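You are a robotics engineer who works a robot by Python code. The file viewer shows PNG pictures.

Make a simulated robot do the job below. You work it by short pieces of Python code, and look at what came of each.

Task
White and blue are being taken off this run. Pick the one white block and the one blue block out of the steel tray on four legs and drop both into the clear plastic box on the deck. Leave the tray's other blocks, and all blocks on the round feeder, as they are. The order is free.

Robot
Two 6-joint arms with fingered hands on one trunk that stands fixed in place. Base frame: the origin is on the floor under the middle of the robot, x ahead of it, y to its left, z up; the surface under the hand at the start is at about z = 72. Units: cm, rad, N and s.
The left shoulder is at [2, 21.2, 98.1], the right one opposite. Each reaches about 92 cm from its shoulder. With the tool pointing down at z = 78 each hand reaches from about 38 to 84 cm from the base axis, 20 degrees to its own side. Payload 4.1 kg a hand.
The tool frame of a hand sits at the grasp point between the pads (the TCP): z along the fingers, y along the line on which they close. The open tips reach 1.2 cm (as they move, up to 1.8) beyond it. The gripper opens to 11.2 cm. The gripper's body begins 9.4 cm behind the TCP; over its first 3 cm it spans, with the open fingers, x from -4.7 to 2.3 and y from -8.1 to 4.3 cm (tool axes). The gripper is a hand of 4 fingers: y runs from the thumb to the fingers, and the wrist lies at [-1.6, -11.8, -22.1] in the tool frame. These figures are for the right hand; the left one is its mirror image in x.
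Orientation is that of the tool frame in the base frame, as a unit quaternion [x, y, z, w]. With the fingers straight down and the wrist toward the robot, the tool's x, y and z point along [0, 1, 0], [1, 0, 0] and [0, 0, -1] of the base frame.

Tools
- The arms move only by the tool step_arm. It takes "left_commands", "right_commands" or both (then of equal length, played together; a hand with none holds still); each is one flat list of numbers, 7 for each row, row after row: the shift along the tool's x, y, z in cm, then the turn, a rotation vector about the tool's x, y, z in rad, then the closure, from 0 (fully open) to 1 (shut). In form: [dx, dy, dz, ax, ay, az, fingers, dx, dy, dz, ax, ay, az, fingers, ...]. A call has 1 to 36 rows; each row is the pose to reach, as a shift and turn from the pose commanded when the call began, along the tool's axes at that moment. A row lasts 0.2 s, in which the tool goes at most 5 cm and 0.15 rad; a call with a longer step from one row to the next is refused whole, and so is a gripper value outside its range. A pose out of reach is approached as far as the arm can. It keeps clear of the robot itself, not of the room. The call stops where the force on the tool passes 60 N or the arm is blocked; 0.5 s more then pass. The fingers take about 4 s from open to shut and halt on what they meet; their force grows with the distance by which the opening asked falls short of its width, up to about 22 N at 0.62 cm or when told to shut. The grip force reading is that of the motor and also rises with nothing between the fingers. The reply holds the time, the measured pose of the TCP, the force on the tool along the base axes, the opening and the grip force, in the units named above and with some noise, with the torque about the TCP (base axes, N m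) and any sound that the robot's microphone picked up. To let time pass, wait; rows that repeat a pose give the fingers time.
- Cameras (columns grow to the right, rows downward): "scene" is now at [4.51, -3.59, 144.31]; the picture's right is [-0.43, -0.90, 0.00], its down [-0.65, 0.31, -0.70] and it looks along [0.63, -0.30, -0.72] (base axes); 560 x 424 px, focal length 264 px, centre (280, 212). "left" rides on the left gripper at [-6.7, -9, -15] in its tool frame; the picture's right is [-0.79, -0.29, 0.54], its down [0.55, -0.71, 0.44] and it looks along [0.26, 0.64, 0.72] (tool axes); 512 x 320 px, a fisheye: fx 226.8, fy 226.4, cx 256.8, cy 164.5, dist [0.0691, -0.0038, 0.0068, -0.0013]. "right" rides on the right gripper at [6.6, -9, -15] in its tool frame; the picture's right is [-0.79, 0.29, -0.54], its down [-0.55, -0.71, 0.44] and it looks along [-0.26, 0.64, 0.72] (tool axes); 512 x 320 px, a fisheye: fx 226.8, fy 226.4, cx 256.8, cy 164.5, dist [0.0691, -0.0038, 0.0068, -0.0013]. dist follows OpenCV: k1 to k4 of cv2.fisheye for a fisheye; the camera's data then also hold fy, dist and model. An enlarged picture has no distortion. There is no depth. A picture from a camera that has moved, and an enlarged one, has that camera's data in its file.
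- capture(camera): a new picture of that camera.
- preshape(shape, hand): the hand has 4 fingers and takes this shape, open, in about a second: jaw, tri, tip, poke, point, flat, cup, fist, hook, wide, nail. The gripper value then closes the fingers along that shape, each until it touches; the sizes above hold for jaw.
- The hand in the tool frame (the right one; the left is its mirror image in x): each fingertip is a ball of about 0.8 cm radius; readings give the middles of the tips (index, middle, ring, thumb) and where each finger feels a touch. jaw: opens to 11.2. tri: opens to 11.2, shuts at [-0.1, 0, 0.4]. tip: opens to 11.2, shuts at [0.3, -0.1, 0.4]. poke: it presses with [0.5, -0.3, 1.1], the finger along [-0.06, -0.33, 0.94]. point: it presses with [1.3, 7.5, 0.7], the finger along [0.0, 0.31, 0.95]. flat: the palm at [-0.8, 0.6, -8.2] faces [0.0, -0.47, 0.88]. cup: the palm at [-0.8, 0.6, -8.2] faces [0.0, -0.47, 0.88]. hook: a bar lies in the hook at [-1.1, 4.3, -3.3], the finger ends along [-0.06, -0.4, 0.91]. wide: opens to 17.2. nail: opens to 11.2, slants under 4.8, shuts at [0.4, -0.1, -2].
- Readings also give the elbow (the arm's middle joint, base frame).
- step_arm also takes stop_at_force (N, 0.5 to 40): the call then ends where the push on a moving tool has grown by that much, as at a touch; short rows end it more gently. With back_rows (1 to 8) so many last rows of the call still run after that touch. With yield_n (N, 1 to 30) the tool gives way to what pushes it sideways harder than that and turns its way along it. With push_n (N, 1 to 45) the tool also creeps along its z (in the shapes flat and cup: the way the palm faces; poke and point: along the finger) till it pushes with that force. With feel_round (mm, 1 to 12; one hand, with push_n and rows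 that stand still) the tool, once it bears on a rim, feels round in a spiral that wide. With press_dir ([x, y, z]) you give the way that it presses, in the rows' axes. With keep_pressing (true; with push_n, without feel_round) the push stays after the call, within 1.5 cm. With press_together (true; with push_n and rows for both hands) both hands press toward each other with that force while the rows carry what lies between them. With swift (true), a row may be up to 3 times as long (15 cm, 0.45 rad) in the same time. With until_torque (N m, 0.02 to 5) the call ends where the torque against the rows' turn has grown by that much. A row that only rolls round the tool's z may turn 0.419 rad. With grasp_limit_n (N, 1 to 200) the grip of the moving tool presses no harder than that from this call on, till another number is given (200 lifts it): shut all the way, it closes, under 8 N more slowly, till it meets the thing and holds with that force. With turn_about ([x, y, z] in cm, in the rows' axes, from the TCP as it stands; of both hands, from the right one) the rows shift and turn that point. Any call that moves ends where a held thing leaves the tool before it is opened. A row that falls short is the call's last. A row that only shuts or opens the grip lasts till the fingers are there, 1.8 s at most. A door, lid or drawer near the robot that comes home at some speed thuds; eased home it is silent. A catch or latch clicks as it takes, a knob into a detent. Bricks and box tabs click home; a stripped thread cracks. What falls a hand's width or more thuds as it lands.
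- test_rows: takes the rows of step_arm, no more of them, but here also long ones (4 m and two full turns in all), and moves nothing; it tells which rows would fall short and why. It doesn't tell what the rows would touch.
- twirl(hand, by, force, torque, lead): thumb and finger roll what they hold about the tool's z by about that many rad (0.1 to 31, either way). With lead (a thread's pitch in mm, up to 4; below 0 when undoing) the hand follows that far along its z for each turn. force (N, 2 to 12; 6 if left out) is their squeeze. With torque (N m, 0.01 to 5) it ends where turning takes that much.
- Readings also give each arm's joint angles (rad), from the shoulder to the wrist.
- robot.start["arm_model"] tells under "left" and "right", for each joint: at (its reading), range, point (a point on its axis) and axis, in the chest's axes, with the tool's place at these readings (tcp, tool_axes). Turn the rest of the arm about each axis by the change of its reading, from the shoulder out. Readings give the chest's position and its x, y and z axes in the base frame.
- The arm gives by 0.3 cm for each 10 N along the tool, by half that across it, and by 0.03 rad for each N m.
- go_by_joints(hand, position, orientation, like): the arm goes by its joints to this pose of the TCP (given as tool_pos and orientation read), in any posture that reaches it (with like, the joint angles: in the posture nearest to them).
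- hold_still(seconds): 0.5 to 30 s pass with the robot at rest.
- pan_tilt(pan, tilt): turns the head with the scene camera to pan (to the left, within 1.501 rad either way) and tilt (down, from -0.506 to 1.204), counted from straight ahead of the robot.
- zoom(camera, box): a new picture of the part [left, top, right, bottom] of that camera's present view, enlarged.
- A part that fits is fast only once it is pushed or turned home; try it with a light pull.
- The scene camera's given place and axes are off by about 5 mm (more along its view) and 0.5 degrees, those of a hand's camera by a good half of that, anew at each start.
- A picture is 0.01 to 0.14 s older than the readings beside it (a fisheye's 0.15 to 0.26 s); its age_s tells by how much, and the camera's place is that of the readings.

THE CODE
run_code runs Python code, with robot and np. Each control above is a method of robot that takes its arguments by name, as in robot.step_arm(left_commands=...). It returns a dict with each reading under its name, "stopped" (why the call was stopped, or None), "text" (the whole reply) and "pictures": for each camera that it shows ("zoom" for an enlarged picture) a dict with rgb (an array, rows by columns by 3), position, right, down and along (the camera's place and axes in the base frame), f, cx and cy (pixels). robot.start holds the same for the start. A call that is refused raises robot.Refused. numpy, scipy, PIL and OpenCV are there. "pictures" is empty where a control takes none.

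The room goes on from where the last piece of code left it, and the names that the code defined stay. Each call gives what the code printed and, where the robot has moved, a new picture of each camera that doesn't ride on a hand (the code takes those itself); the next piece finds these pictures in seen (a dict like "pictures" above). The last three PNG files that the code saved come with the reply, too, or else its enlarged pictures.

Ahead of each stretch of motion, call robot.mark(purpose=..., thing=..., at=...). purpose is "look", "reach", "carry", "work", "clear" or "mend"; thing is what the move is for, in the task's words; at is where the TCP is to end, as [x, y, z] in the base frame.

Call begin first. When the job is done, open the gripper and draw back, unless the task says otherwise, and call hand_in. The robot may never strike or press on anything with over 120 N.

Request:
begin()

```text
The code runs in /workdir/runs/start0.
time_s: 0.0
left_tool_pos: [39.19, 1.31, 118.36]
left_orientation: [0.844, 0.537, 0.0, -0.001]
left_force: [0.2, -0.5, 0.5]
left_ft_torque: [-0.02, -0.01, 0.01]
left_grip_width: 11.15
left_finger_force: 0.0
left_shape: jaw
left_fingertips: [[-1.18, 6.29, 0.4], [1.04, 6.38, 0.36], [3.4, 6.43, 0.02], [-0.01, -6.39, 0.2]]
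left_joint angles: [-0.922, 0.15, 0.0, 1.698, -0.562, 1.023, 0.613]
left_elbow: [7.59, 26.75, 134.63]
right_tool_pos: [38.49, -43.74, 118.21]
right_orientation: [0.844, 0.537, 0.0, 0.0]
right_force: [0.4, 0.3, 0.8]
right_ft_torque: [0.01, -0.03, 0.03]
right_grip_width: 11.13
right_finger_force: 0.1
right_shape: jaw
right_fingertips: [[1.16, 6.26, 0.33], [-1.06, 6.42, 0.36], [-3.39, 6.3, -0.02], [0.02, -6.42, 0.19]]
right_joint angles: [-0.061, -0.175, 0.0, 1.693, -0.67, 1.073, 0.548]
right_elbow: [-0.94, -33.86, 133.03]
chest position: [0.03, -0.06, 98.04]
chest axes: [[1.0, 0.0, 0.0], [0.0, 1.0, 0.0], [0.0, 0.0, 1.0]]
head pan, tilt: [-0.447, 0.799]
at 0 s; pictures: scene
```

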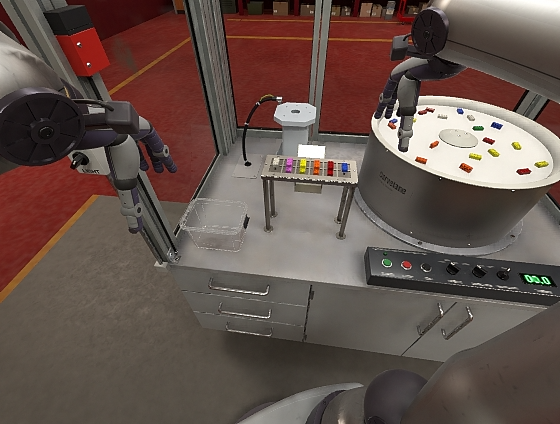

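```python
from PIL import Image
import json
print(robot.start.keys())
p=robot.start['pictures']['scene']
print({k:v for k,v in p.items() if k!='rgb'})
print(robot.start['arm_model'])
z1=robot.zoom(camera='scene',box=[255,130,365,213])
z2=robot.zoom(camera='scene',box=[160,170,280,270])
z3=robot.zoom(camera='scene',box=[160,70,400,270])
for z in (z1,z2,z3):
    print(z['text']); print({k:v for k,v in z['pictures']['zoom'].items() if k!='rgb'}, z['pictures']['zoom']['rgb'].shape)
```

```text
dict_keys(['stopped', 'text', 'time_s', 'left_tool_pos', 'left_orientation', 'left_force', 'left_ft_torque', 'left_grip_width', 'left_finger_force', 'left_shape', 'left_fingertips', 'left_joint angles', 'left_elbow', 'right_tool_pos', 'right_orientation', 'right_force', 'right_ft_torque', 'right_grip_width', 'right_finger_force', 'right_shape', 'right_fingertips', 'right_joint angles', 'right_elbow', 'chest position', 'chest axes', 'head pan, tilt', 'pictures', 'arm_model'])
{'position': array([  4.51,  -3.59, 144.31]), 'right': array([-0.4314, -0.9022,  0.    ]), 'down': array([-0.6464,  0.3091, -0.6975]), 'along': array([ 0.6293, -0.3009, -0.7165]), 'f': 263.6, 'cx': 280.0, 'cy': 212.0, 'age_s': 0.029}
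{'left': {'at': [-0.92223, 0.1501, 0.0, 1.69873, -0.56165, 1.02329, 0.61244], 'range': [[-2.25147, 2.25147], [-1.46608, 2.05949], [0.0, 0.0], [0.03491, 2.56563], [-2.86234, 2.86234], [-2.00713, 2.00713], [-3.00197, 3.00197]], 'point': [[2.0, 15.66, -15.14], [2.0, 21.19, 0.0], [3.01, 23.73, 10.83], [7.53, 26.77, 36.57], [13.35, 19.91, 40.16], [29.22, 7.78, 42.42], [33.03, 5.99, 36.83]], 'axis': [[0.0, 0.3429, 0.9394], [0.797, 0.5674, -0.2071], [0.0, 0.0, 0.0], [0.797, 0.5674, -0.2071], [-0.5808, 0.814, -0.0049], [0.7629, 0.5463, 0.3458], [-0.545, 0.2555, 0.7986]], 'slides': [False, False, False, False, False, False, False], 'tcp': [39.22, 1.27, 20.29], 'tool_axes': [[0.4242, 0.9056, -0.0002], [0.9056, -0.4242, 0.0001], [0.0, -0.0002, -1.0]]}, 'right': {'at': [-0.06161, -0.17506, 0.0, 1.69262, -0.66986, 1.07425, 0.54803], 'range': [[-2.25147, 2.25147], [-1.46608, 2.05949], [0.0, 0.0], [0.03491, 2.56563], [-2.86234, 2.86234], [-2.00713, 2.00713], [-3.00197, 3.00197]], 'point': [[2.0, -15.66, -15.14], [2.0, -21.19, 0.0], [0.06, -25.08, 10.29], [-0.9, -34.15, 34.96], [7.87, -35.05, 39.01], [26.99, -40.23, 42.33], [30.81, -42.02, 36.73]], 'axis': [[0.0, 0.3429, -0.9394], [-0.0616, 0.9376, 0.3423], [0.0, 0.0, 0.0], [-0.0616, 0.9376, 0.3423], [0.9967, 0.0395, 0.0711], [-0.0153, 0.9495, -0.3135], [0.5451, -0.2549, -0.7987]], 'slides': [False, False, False, False, False, False, False], 'tcp': [38.4, -43.74, 20.19], 'tool_axes': [[0.4237, 0.9058, 0.0001], [0.9058, -0.4237, -0.0001], [0.0, 0.0001, -1.0]]}}
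5.09 times; it has an f, cx and cy of its own
{'position': array([  4.51,  -3.59, 144.31]), 'right': array([-0.4314, -0.9022,  0.    ]), 'down': array([-0.6464,  0.3091, -0.6975]), 'along': array([ 0.6293, -0.3009, -0.7165]), 'f': 1342.1, 'cx': 127.3, 'cy': 418.2, 'age_s': 0.029} (424, 560, 3)
4.24 times; it has an f, cx and cy of its own
{'position': array([  4.51,  -3.59, 144.31]), 'right': array([-0.4314, -0.9022,  0.    ]), 'down': array([-0.6464,  0.3091, -0.6975]), 'along': array([ 0.6293, -0.3009, -0.7165]), 'f': 1117.8, 'cx': 534.4, 'cy': 178.1, 'age_s': 0.029} (424, 560, 3)
2.12 times; it has an f, cx and cy of its own
{'position': array([  4.51,  -3.59, 144.31]), 'right': array([-0.4314, -0.9022,  0.    ]), 'down': array([-0.6464,  0.3091, -0.6975]), 'along': array([ 0.6293, -0.3009, -0.7165]), 'f': 558.9, 'cx': 280.0, 'cy': 301.0, 'age_s': 0.029} (424, 560, 3)
at 0 s; pictures: 002_zoom.png, 003_zoom.png, 004_zoom.png
```

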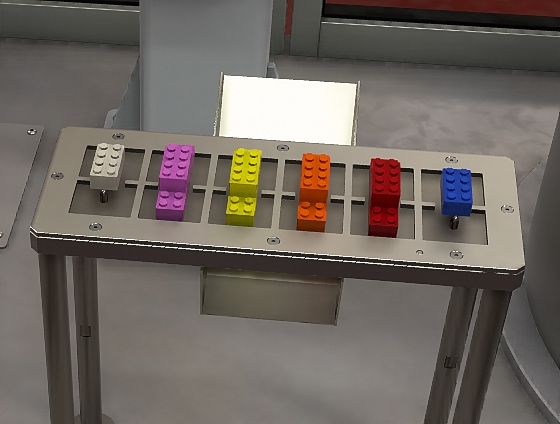

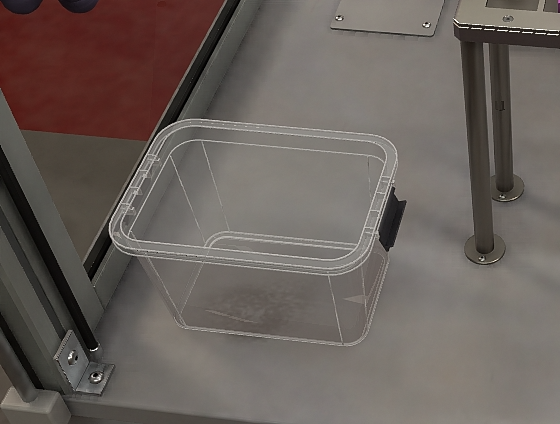

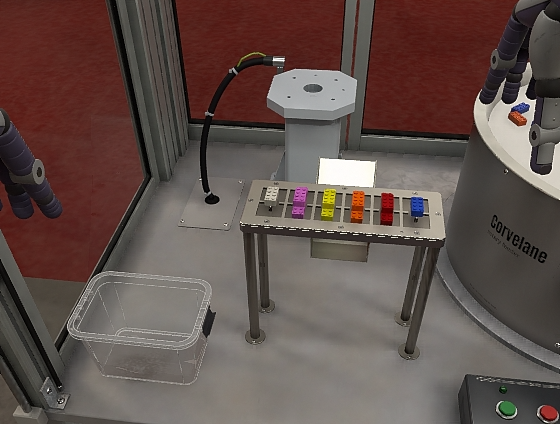

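```python
def save(p,name,scale=1):
    im=Image.fromarray(np.asarray(p['rgb']).astype(np.uint8))
    if scale!=1: im=im.resize((int(im.width*scale),int(im.height*scale)),Image.LANCZOS)
    im.save(name)
def meta(p): return {k:v for k,v in p.items() if k!='rgb'}
Z1=z1['pictures']['zoom'];Z2=z2['pictures']['zoom'];Z3=z3['pictures']['zoom']
L0=robot.capture(camera='left')['pictures']['left']
R0=robot.capture(camera='right')['pictures']['right']
print(meta(L0));print(meta(R0))
save(L0,'l0.png',2);save(R0,'r0.png',2);save(Z1,'z1.png',2.5)
```

```text
{'position': array([ 28.22,  -1.1 , 133.44]), 'right': array([-0.5949, -0.5963, -0.539 ]), 'down': array([-0.409 ,  0.8018, -0.4356]), 'along': array([ 0.6919, -0.0387, -0.7209]), 'f': 226.8, 'cx': 256.8, 'cy': 164.5, 'fy': 226.4, 'dist': array([ 0.0691, -0.0038,  0.0068, -0.0013]), 'model': 'fisheye', 'age_s': 0.211}
{'position': array([ 32.93, -33.8 , 133.24]), 'right': array([-0.077 , -0.8388,  0.5388]), 'down': array([-0.8779, -0.1992, -0.4355]), 'along': array([ 0.4727, -0.5065, -0.721 ]), 'f': 226.8, 'cx': 256.8, 'cy': 164.5, 'fy': 226.4, 'dist': array([ 0.0691, -0.0038,  0.0068, -0.0013]), 'model': 'fisheye', 'age_s': 0.174}
at 0 s; pictures: l0.png, r0.png, z1.png
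```

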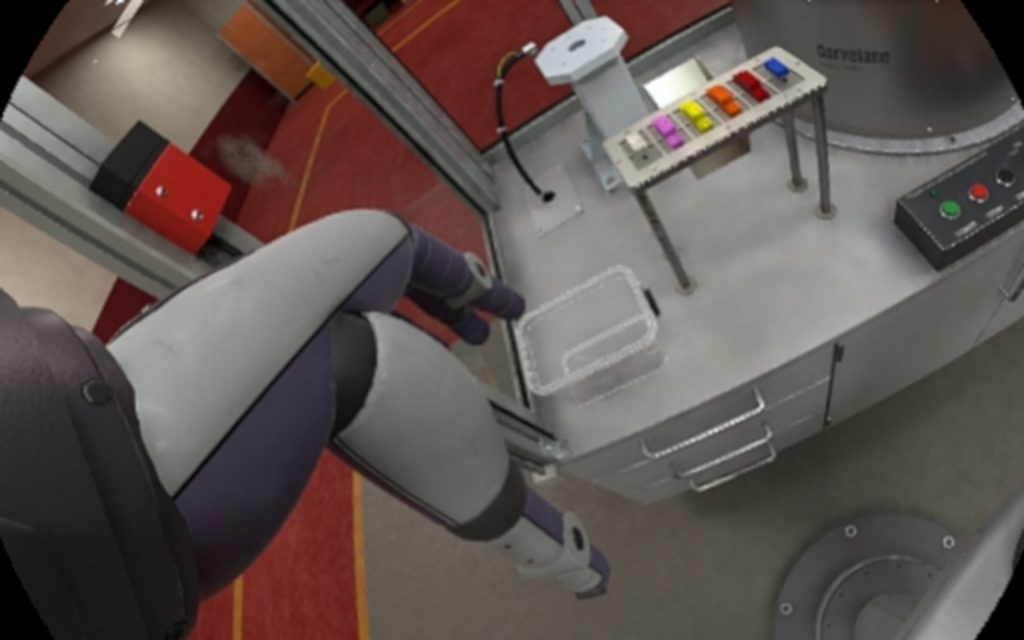

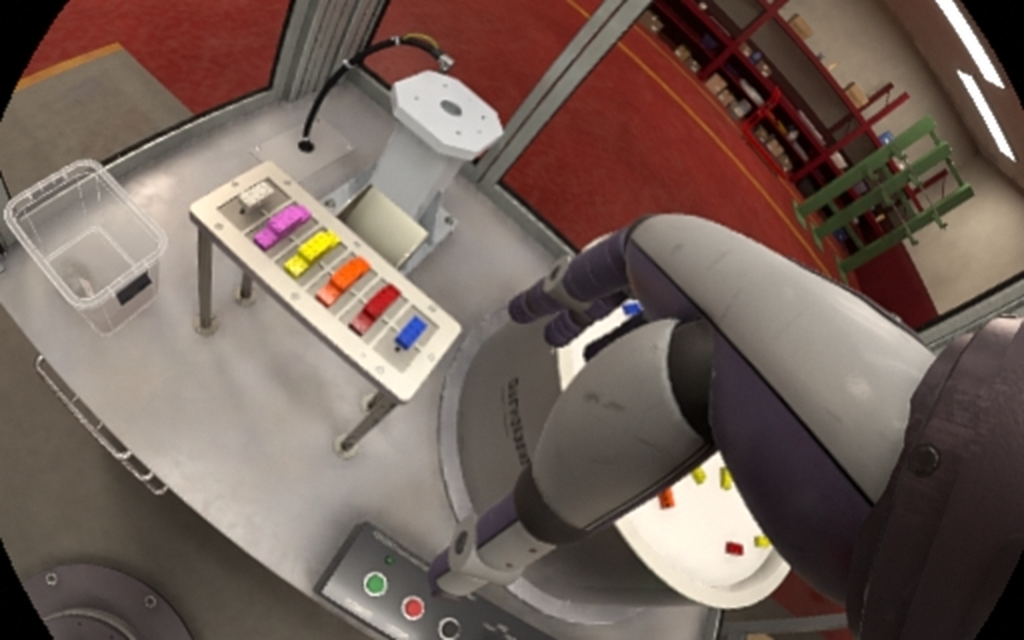

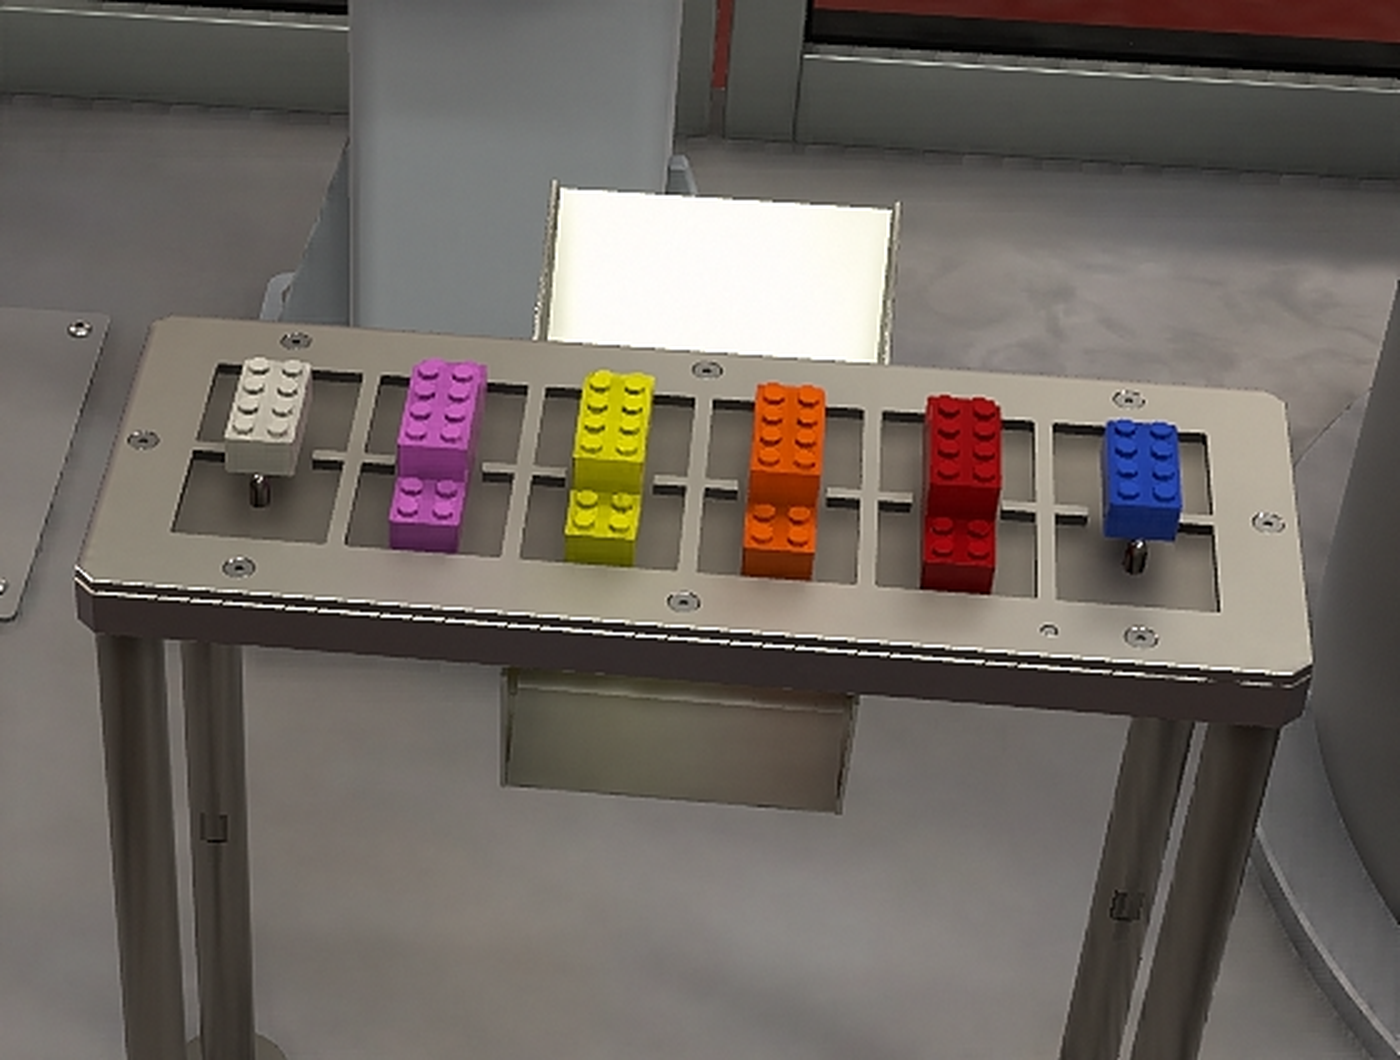

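```python
ZR=robot.zoom(camera='right',box=[85,70,245,210])['pictures']['zoom']
ZL=robot.zoom(camera='left',box=[295,15,425,105])['pictures']['zoom']
ZRb=robot.zoom(camera='right',box=[160,130,245,205])['pictures']['zoom']
print(meta(ZR),ZR['rgb'].shape);print(meta(ZL));print(meta(ZRb))
save(ZR,'zr.png',2.5);save(ZL,'zl.png',2.5);save(ZRb,'zrb.png',2.5)
```

```text
{'position': array([ 32.93, -33.8 , 133.24]), 'right': array([-0.077 , -0.8388,  0.5388]), 'down': array([-0.8779, -0.1992, -0.4355]), 'along': array([ 0.4727, -0.5065, -0.721 ]), 'f': 570.4, 'cx': 541.5, 'cy': 336.4, 'age_s': 0.174} (512, 512, 3)
{'position': array([ 28.22,  -1.1 , 133.44]), 'right': array([-0.5949, -0.5963, -0.539 ]), 'down': array([-0.409 ,  0.8018, -0.4356]), 'along': array([ 0.6919, -0.0387, -0.7209]), 'f': 609.3, 'cx': -105.6, 'cy': 612.9, 'age_s': 0.211}
{'position': array([ 32.93, -33.8 , 133.24]), 'right': array([-0.077 , -0.8388,  0.5388]), 'down': array([-0.8779, -0.1992, -0.4355]), 'along': array([ 0.4727, -0.5065, -0.721 ]), 'f': 1277.5, 'cx': 578.3, 'cy': 237.8, 'age_s': 0.174}
at 0 s; pictures: zr.png, zl.png, zrb.png
```

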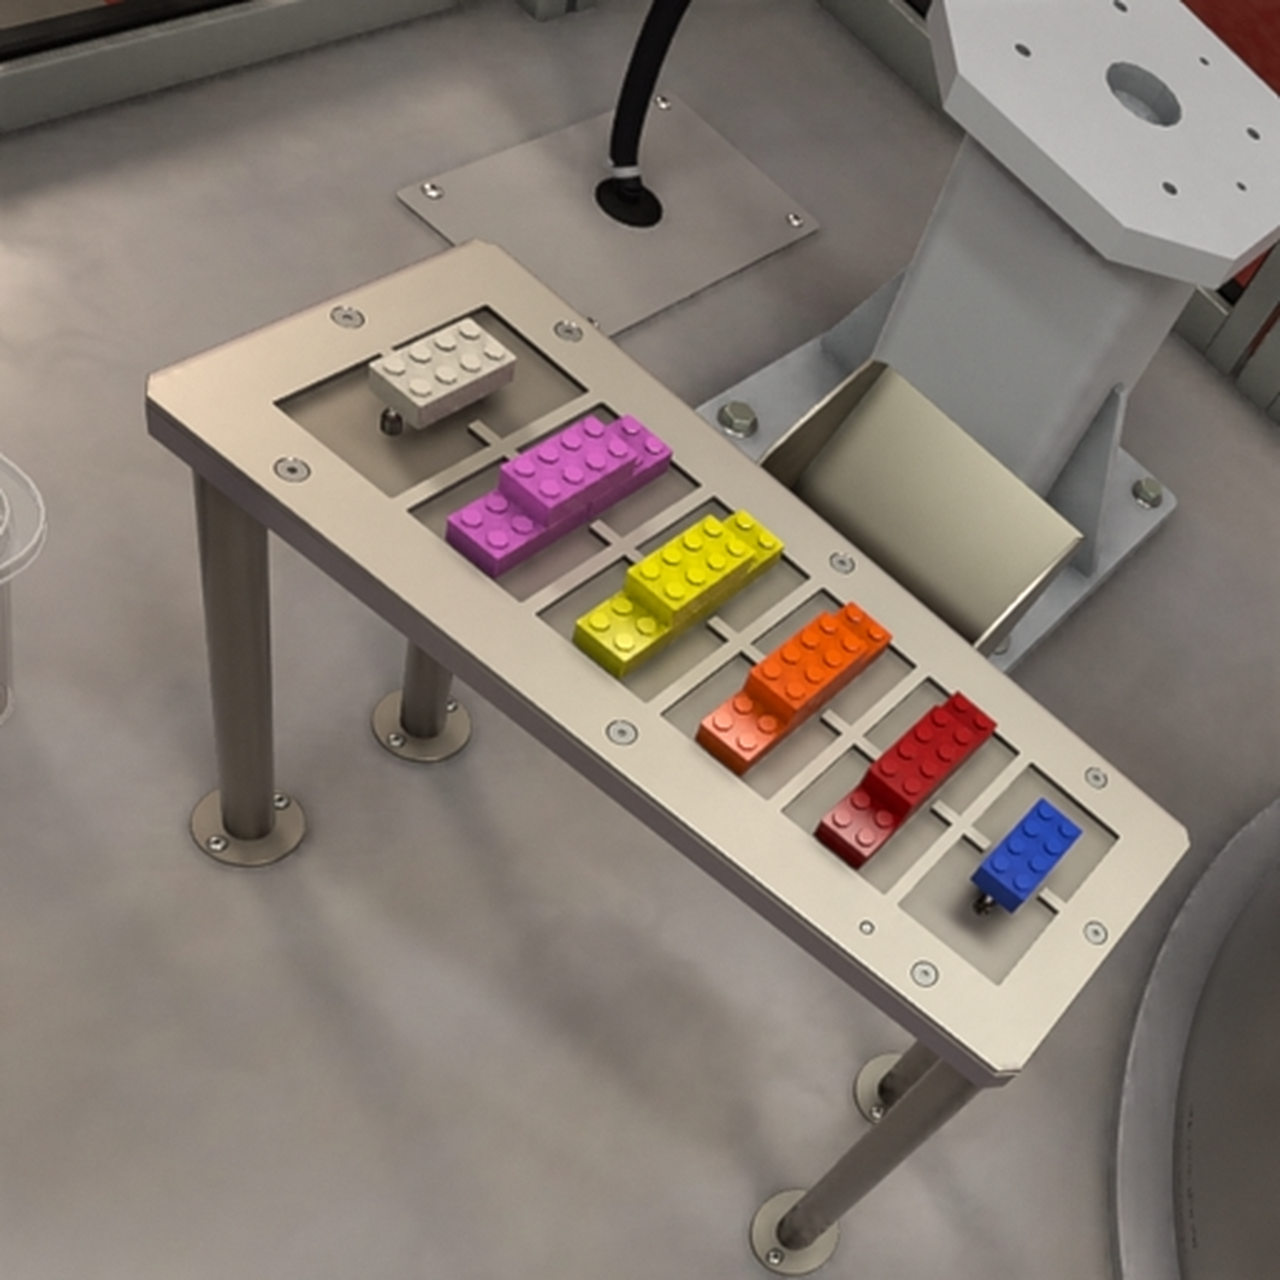

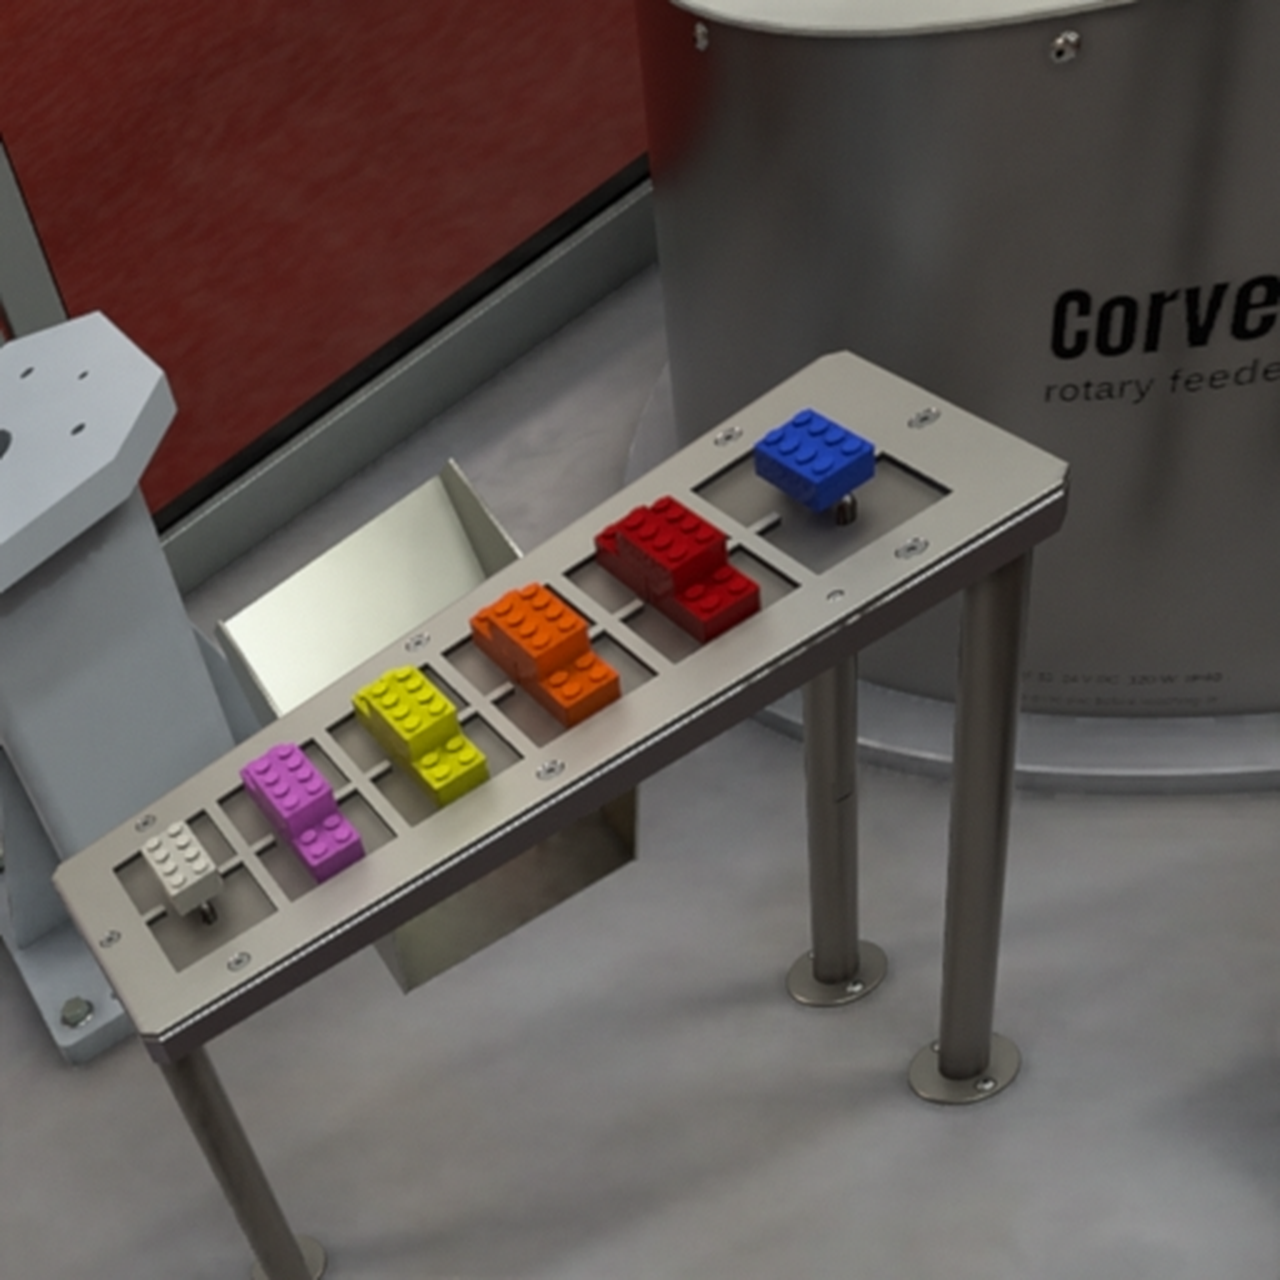

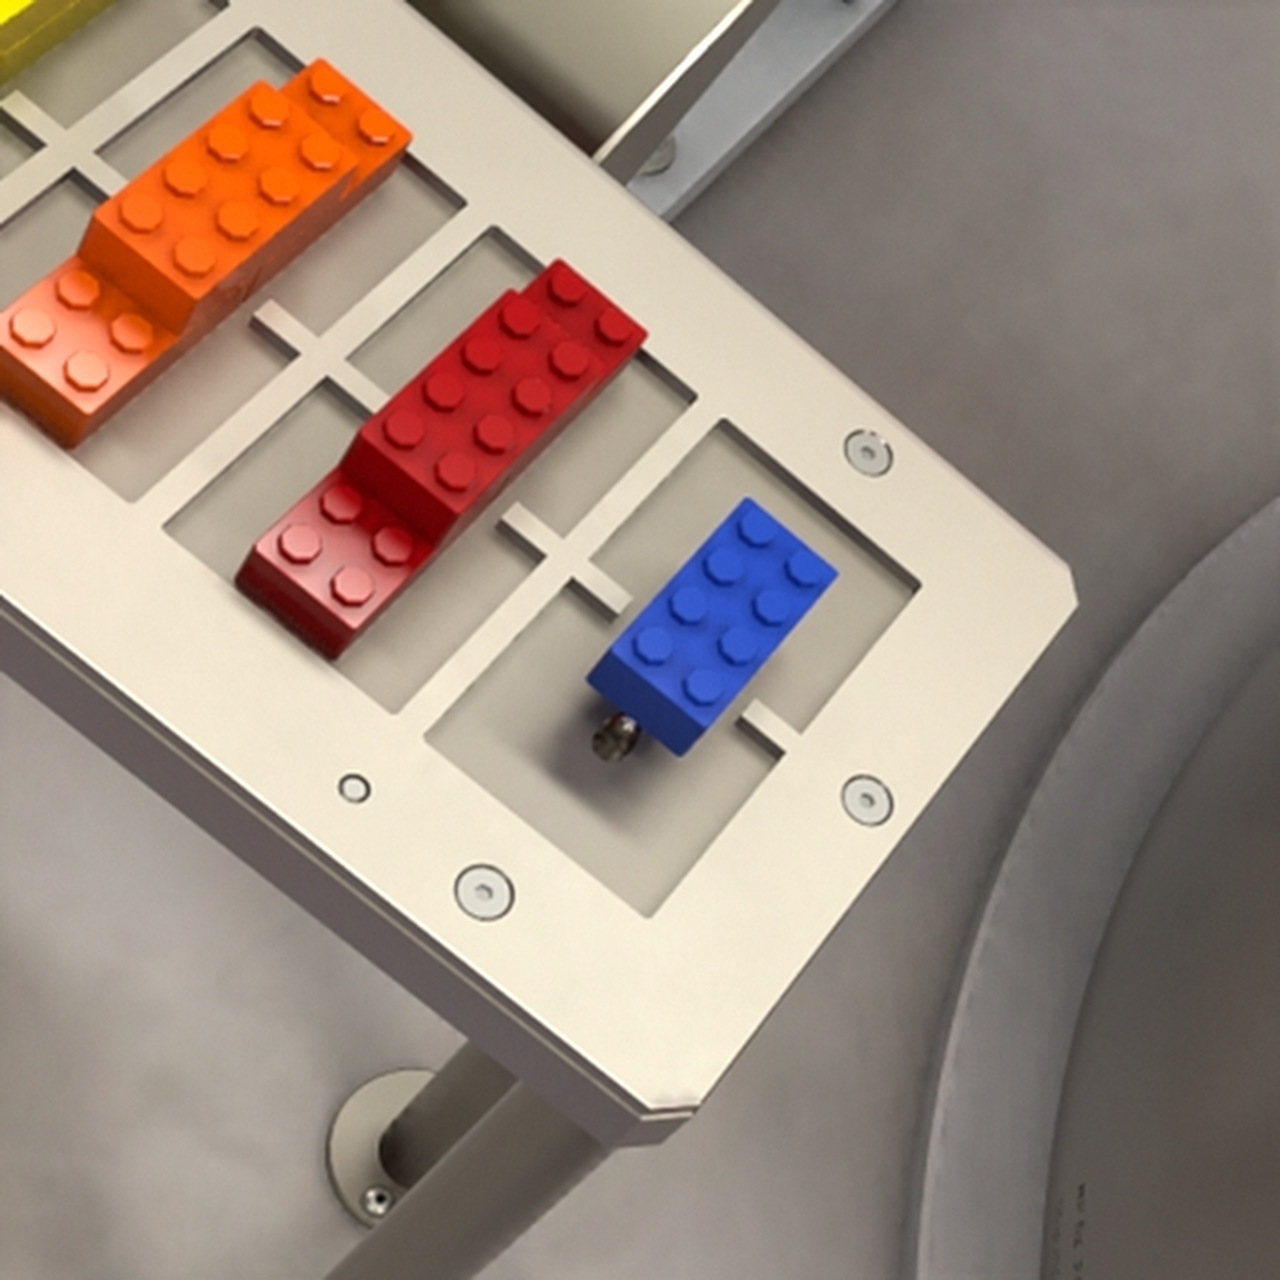

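```python
import cv2
from scipy.spatial.transform import Rotation as Rot
np.set_printoptions(precision=2,suppress=True)
def ray(p,u,v,s=1):
    u=u/s;v=v/s
    if p.get('model')=='fisheye':
        K=np.array([[p['f'],0,p['cx']],[0,p['fy'],p['cy']],[0,0,1]])
        x,y=cv2.fisheye.undistortPoints(np.array([[[u,v]]],float),K,np.array(p['dist']))[0,0]
    else:
        x=(u-p['cx'])/p['f'];y=(v-p['cy'])/p['f']
    d=x*p['right']+y*p['down']+p['along']
    return np.array(p['position']),d/np.linalg.norm(d)
def tri(rs):
    A=np.zeros((3,3));b=np.zeros(3)
    for o,d in rs:
        M=np.eye(3)-np.outer(d,d);A+=M;b+=M@o
    X=np.linalg.solve(A,b)
    return X,np.array([np.linalg.norm(np.cross(X-o,d)) for o,d in rs])
def onz(r,z):
    o,d=r;return o+d*(z-o[2])/d[2]
def proj(p,X,s=1):
    d=np.array(X)-p['position'];c=np.array([d@p['right'],d@p['down'],d@p['along']])
    if p.get('model')=='fisheye':
        K=np.array([[p['f'],0,p['cx']],[0,p['fy'],p['cy']],[0,0,1]])
        return cv2.fisheye.projectPoints(c.reshape(1,1,3),np.zeros(3),np.zeros(3),K,np.array(p['dist']))[0][0,0]*s
    return np.array([p['f']*c[0]/c[2]+p['cx'],p['f']*c[1]/c[2]+p['cy']])*s
scr={'L':[(143,439),(347,317),(110,938)],'BL':[(295,341),(568,330),(146,823)],'FL':[(238,567),(291,469),(238,961)],
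'BM':[(706,370),(842,562),(417,643)],'FM':[(683,602),(621,732),(550,769)],'BR':[(1128,399),(1096,777),(728,436)],
'FR':[(1141,636),(925,973),(911,548)],'R':[(1268,522),(1096,932),(923,417)]}
S={}
for k,v in scr.items():
    rs=[ray(P,*uv,2.5) for P,uv in zip((Z1,ZR,ZL),v)]
    S[k]=tri(rs)[0]
    print(k,*tri(rs),tri(rs[1:])[0])
W={'FL':[(224,437),(369,364),(171,895)],'FR':[(294,441),(416,407),(217,869)],'BR':[(312,364),(517,358),(185,822)],'BL':[(245,360),(469,318),(140,847)]}
B={'FL':[(1107,505),(610,651),(817,483)],'FR':[(1181,509),(706,729),(875,449)],'BR':[(1177,427),(839,573),(810,411)],'BL':[(1106,423),(748,497),(755,446)]}
for k,v in W.items():
    rs=[ray(P,*uv,2.5) for P,uv in zip((Z1,ZR,ZL),v)];print('W',k,*tri(rs))
for k,v in B.items():
    rs=[ray(P,*uv,2.5) for P,uv in zip((Z1,ZRb,ZL),v)];print('B',k,*tri(rs))
ZRbox=robot.zoom(camera='right',box=[0,70,100,175])['pictures']['zoom']
ZLbox=robot.zoom(camera='left',box=[245,115,350,220])['pictures']['zoom']
save(ZRbox,'a.png',2);save(ZLbox,'b.png',2);save(Z2,'c.png',2)
```

```text
L [ 65.52 -27.8   97.29] [0.4  0.14 0.32] [ 65.78 -27.66  96.95]
BL [ 67.71 -32.77  97.23] [0.44 0.13 0.33] [ 67.99 -32.65  96.87]
FL [ 60.1  -27.79  97.31] [0.39 0.13 0.32] [ 60.31 -27.65  96.98]
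BM [ 62.31 -41.2   97.17] [0.5  0.18 0.35] [ 62.56 -41.12  96.79]
FM [ 54.62 -36.17  97.33] [0.44 0.16 0.33] [ 54.8  -36.06  97.  ]
BR [ 56.87 -49.67  97.15] [0.56 0.24 0.37] [ 57.06 -49.61  96.76]
FR [ 49.21 -44.62  97.26] [0.53 0.21 0.37] [ 49.37 -44.54  96.88]
R [ 51.43 -49.71  97.18] [0.55 0.25 0.37] [ 51.59 -49.62  96.83]
W FL [ 62.99 -28.78  98.68] [0.4  0.14 0.32]
W FR [ 61.98 -30.02  98.77] [0.47 0.15 0.37]
W BR [ 64.74 -31.83  98.62] [0.45 0.12 0.35]
W BL [ 65.64 -30.52  98.63] [0.41 0.14 0.32]
B FL [ 52.1  -45.55  98.59] [0.47 0.2  0.33]
B FR [ 51.29 -46.89  98.53] [0.56 0.22 0.38]
B BR [ 53.95 -48.69  98.48] [0.57 0.23 0.38]
B BL [ 54.78 -47.35  98.51] [0.52 0.2  0.35]
at 0 s; pictures: a.png, b.png, c.png
```

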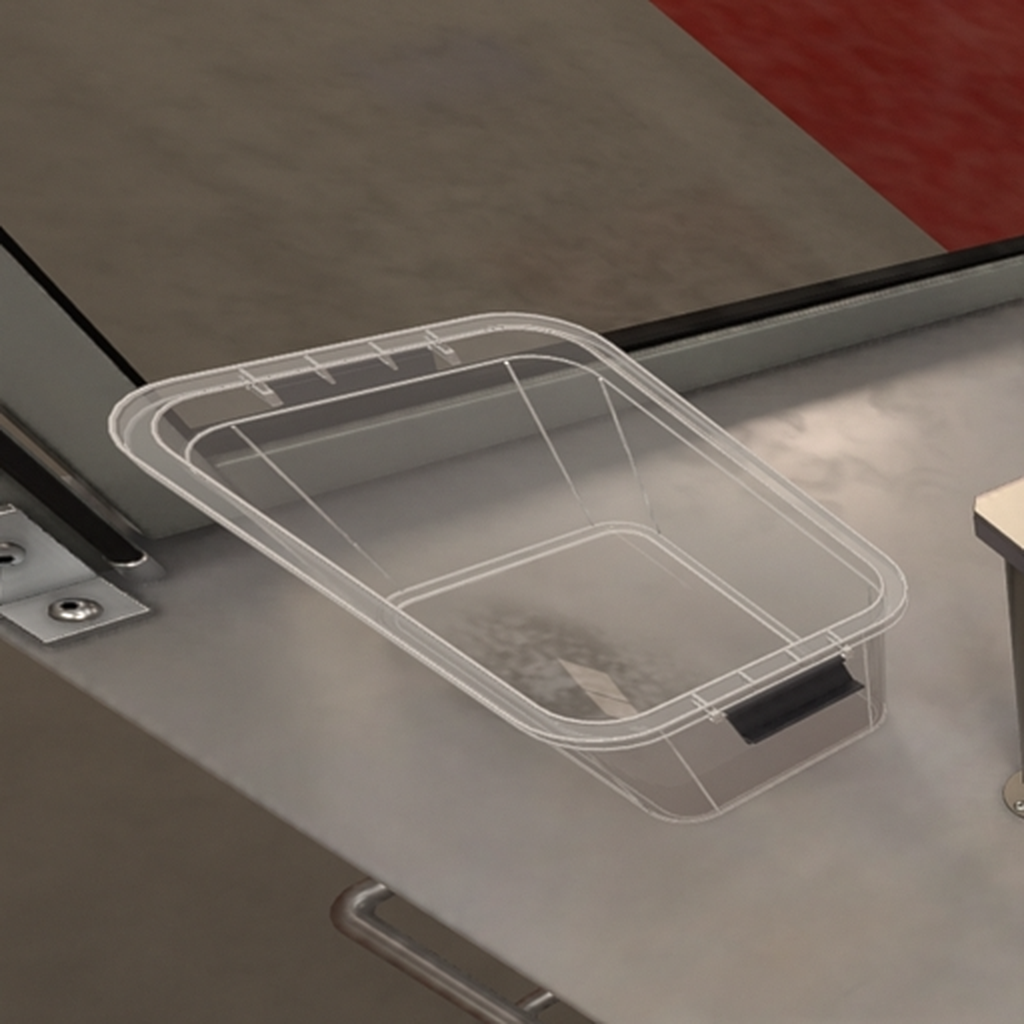

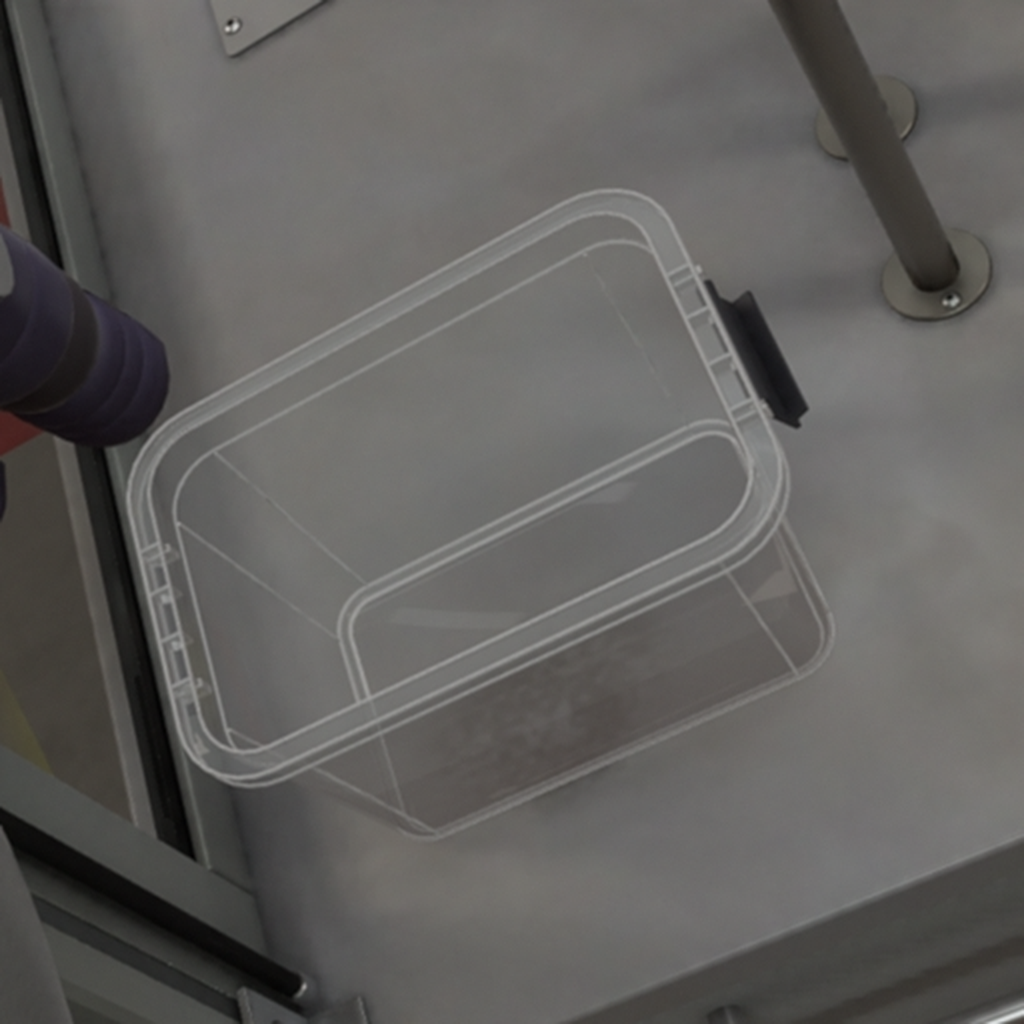

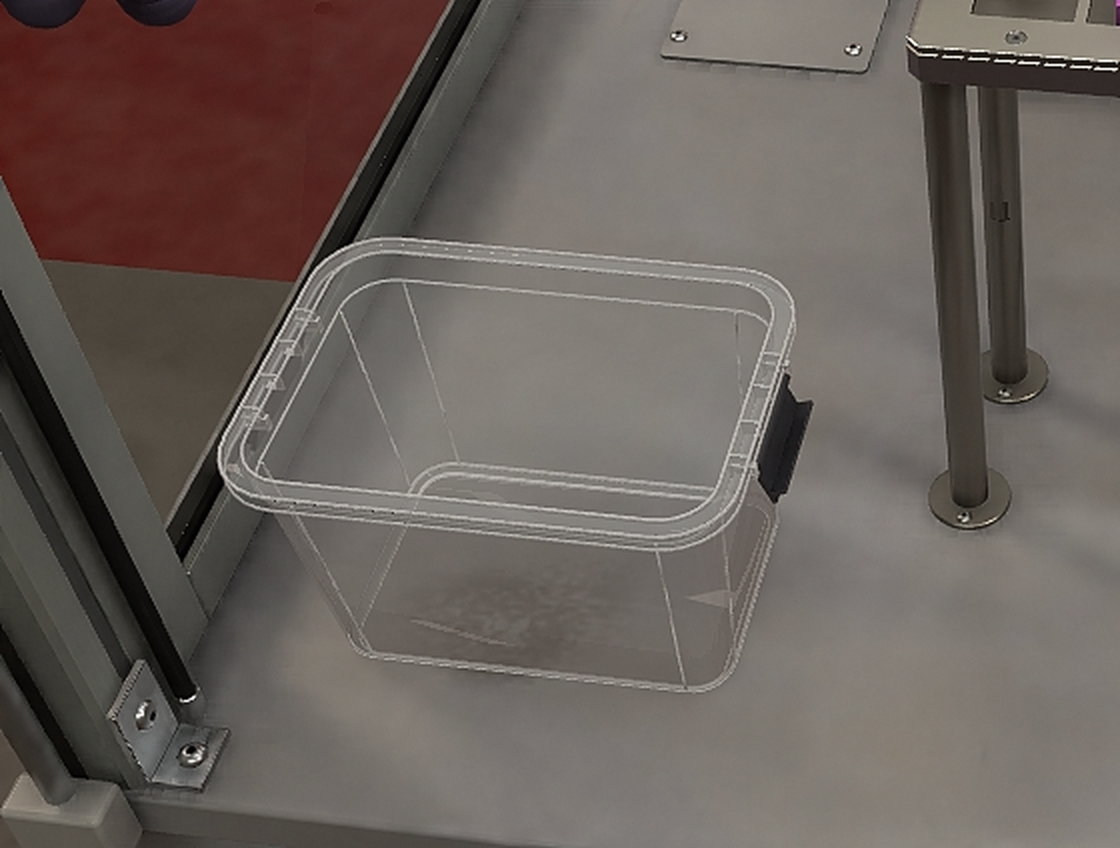

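```python
pts={'rib_right_back':[(835,632),(681,272),(771,355)],'rib_right_front':[(696,697),(745,413),(738,462)],
'rib_left_back':[(429,334),(152,546),(305,312)],'rib_left_front':[(243,374),(185,693),(250,415)]}
for k,v in pts.items():
    rs=[ray(P,*uv,2) for P,uv in zip((ZRbox,ZLbox,Z2),v)];print(k,*tri(rs))
print('foot screw',*tri([ray(ZLbox,951,300,2),ray(Z2,963,517,2),ray(ZR,217,844,2.5)]))
print('bracket screw',*tri([ray(ZRbox,72,607,2),ray(Z2,190,752,2)]))
print('seal bottom',*tri([ray(ZRbox,128,560,2),ray(Z2,190,697,2),ray(ZLbox,300,987,2)]))
for uv in [(240,480),(365,250),(785,285),(705,525)]:
    print('rim',onz(ray(Z2,*uv,2),85))
for uv in [(360,655),(440,462),(775,490),(720,692)]:
    print('bottom',onz(ray(Z2,*uv,2),72))
print('pedestal hole',*tri([ray(ZR,1143,93,2.5),ray(Z3,313,88)]))
for uv in [(205,620),(525,0)]:
    print('wall',onz(ray(Z2,*uv,2),72))
Z4=robot.zoom(camera='scene',box=[340,40,560,260])['pictures']['zoom']
Z5=robot.zoom(camera='scene',box=[0,0,280,280])['pictures']['zoom']
save(Z4,'a.png',2);save(Z5,'b.png',2);save(p,'c.png',2.5)
```

```text
rib_right_back [ 62.78 -18.54  83.58] [0.12 0.32 0.38]
rib_right_front [ 58.35 -15.59  83.49] [0.16 0.32 0.41]
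rib_left_back [72.7  -3.12 83.72] [0.04 0.34 0.38]
rib_left_front [68.51 -0.06 83.32] [0.11 0.37 0.41]
foot screw [ 61.27 -25.3   72.15] [0.41 0.48 0.13]
bracket screw [62.83  5.68 72.86] [0.09 0.09]
seal bottom [65.52  5.61 72.74] [0.04 0.42 0.4 ]
rim [63.69  0.39 85.  ]
rim [73.58 -6.33 85.  ]
rim [ 64.71 -20.35  85.  ]
rim [ 54.68 -13.67  85.  ]
bottom [65.21 -1.23 72.  ]
bottom [73.98 -6.73 72.  ]
bottom [ 66.24 -19.21  72.  ]
bottom [ 57.3 -13.6  72. ]
pedestal hole [ 88.   -49.98  99.97] [0.08 0.08]
wall [69.66  4.03 72.  ]
wall [104.52 -19.2   72.  ]
at 0 s; pictures: a.png, b.png, c.png
```

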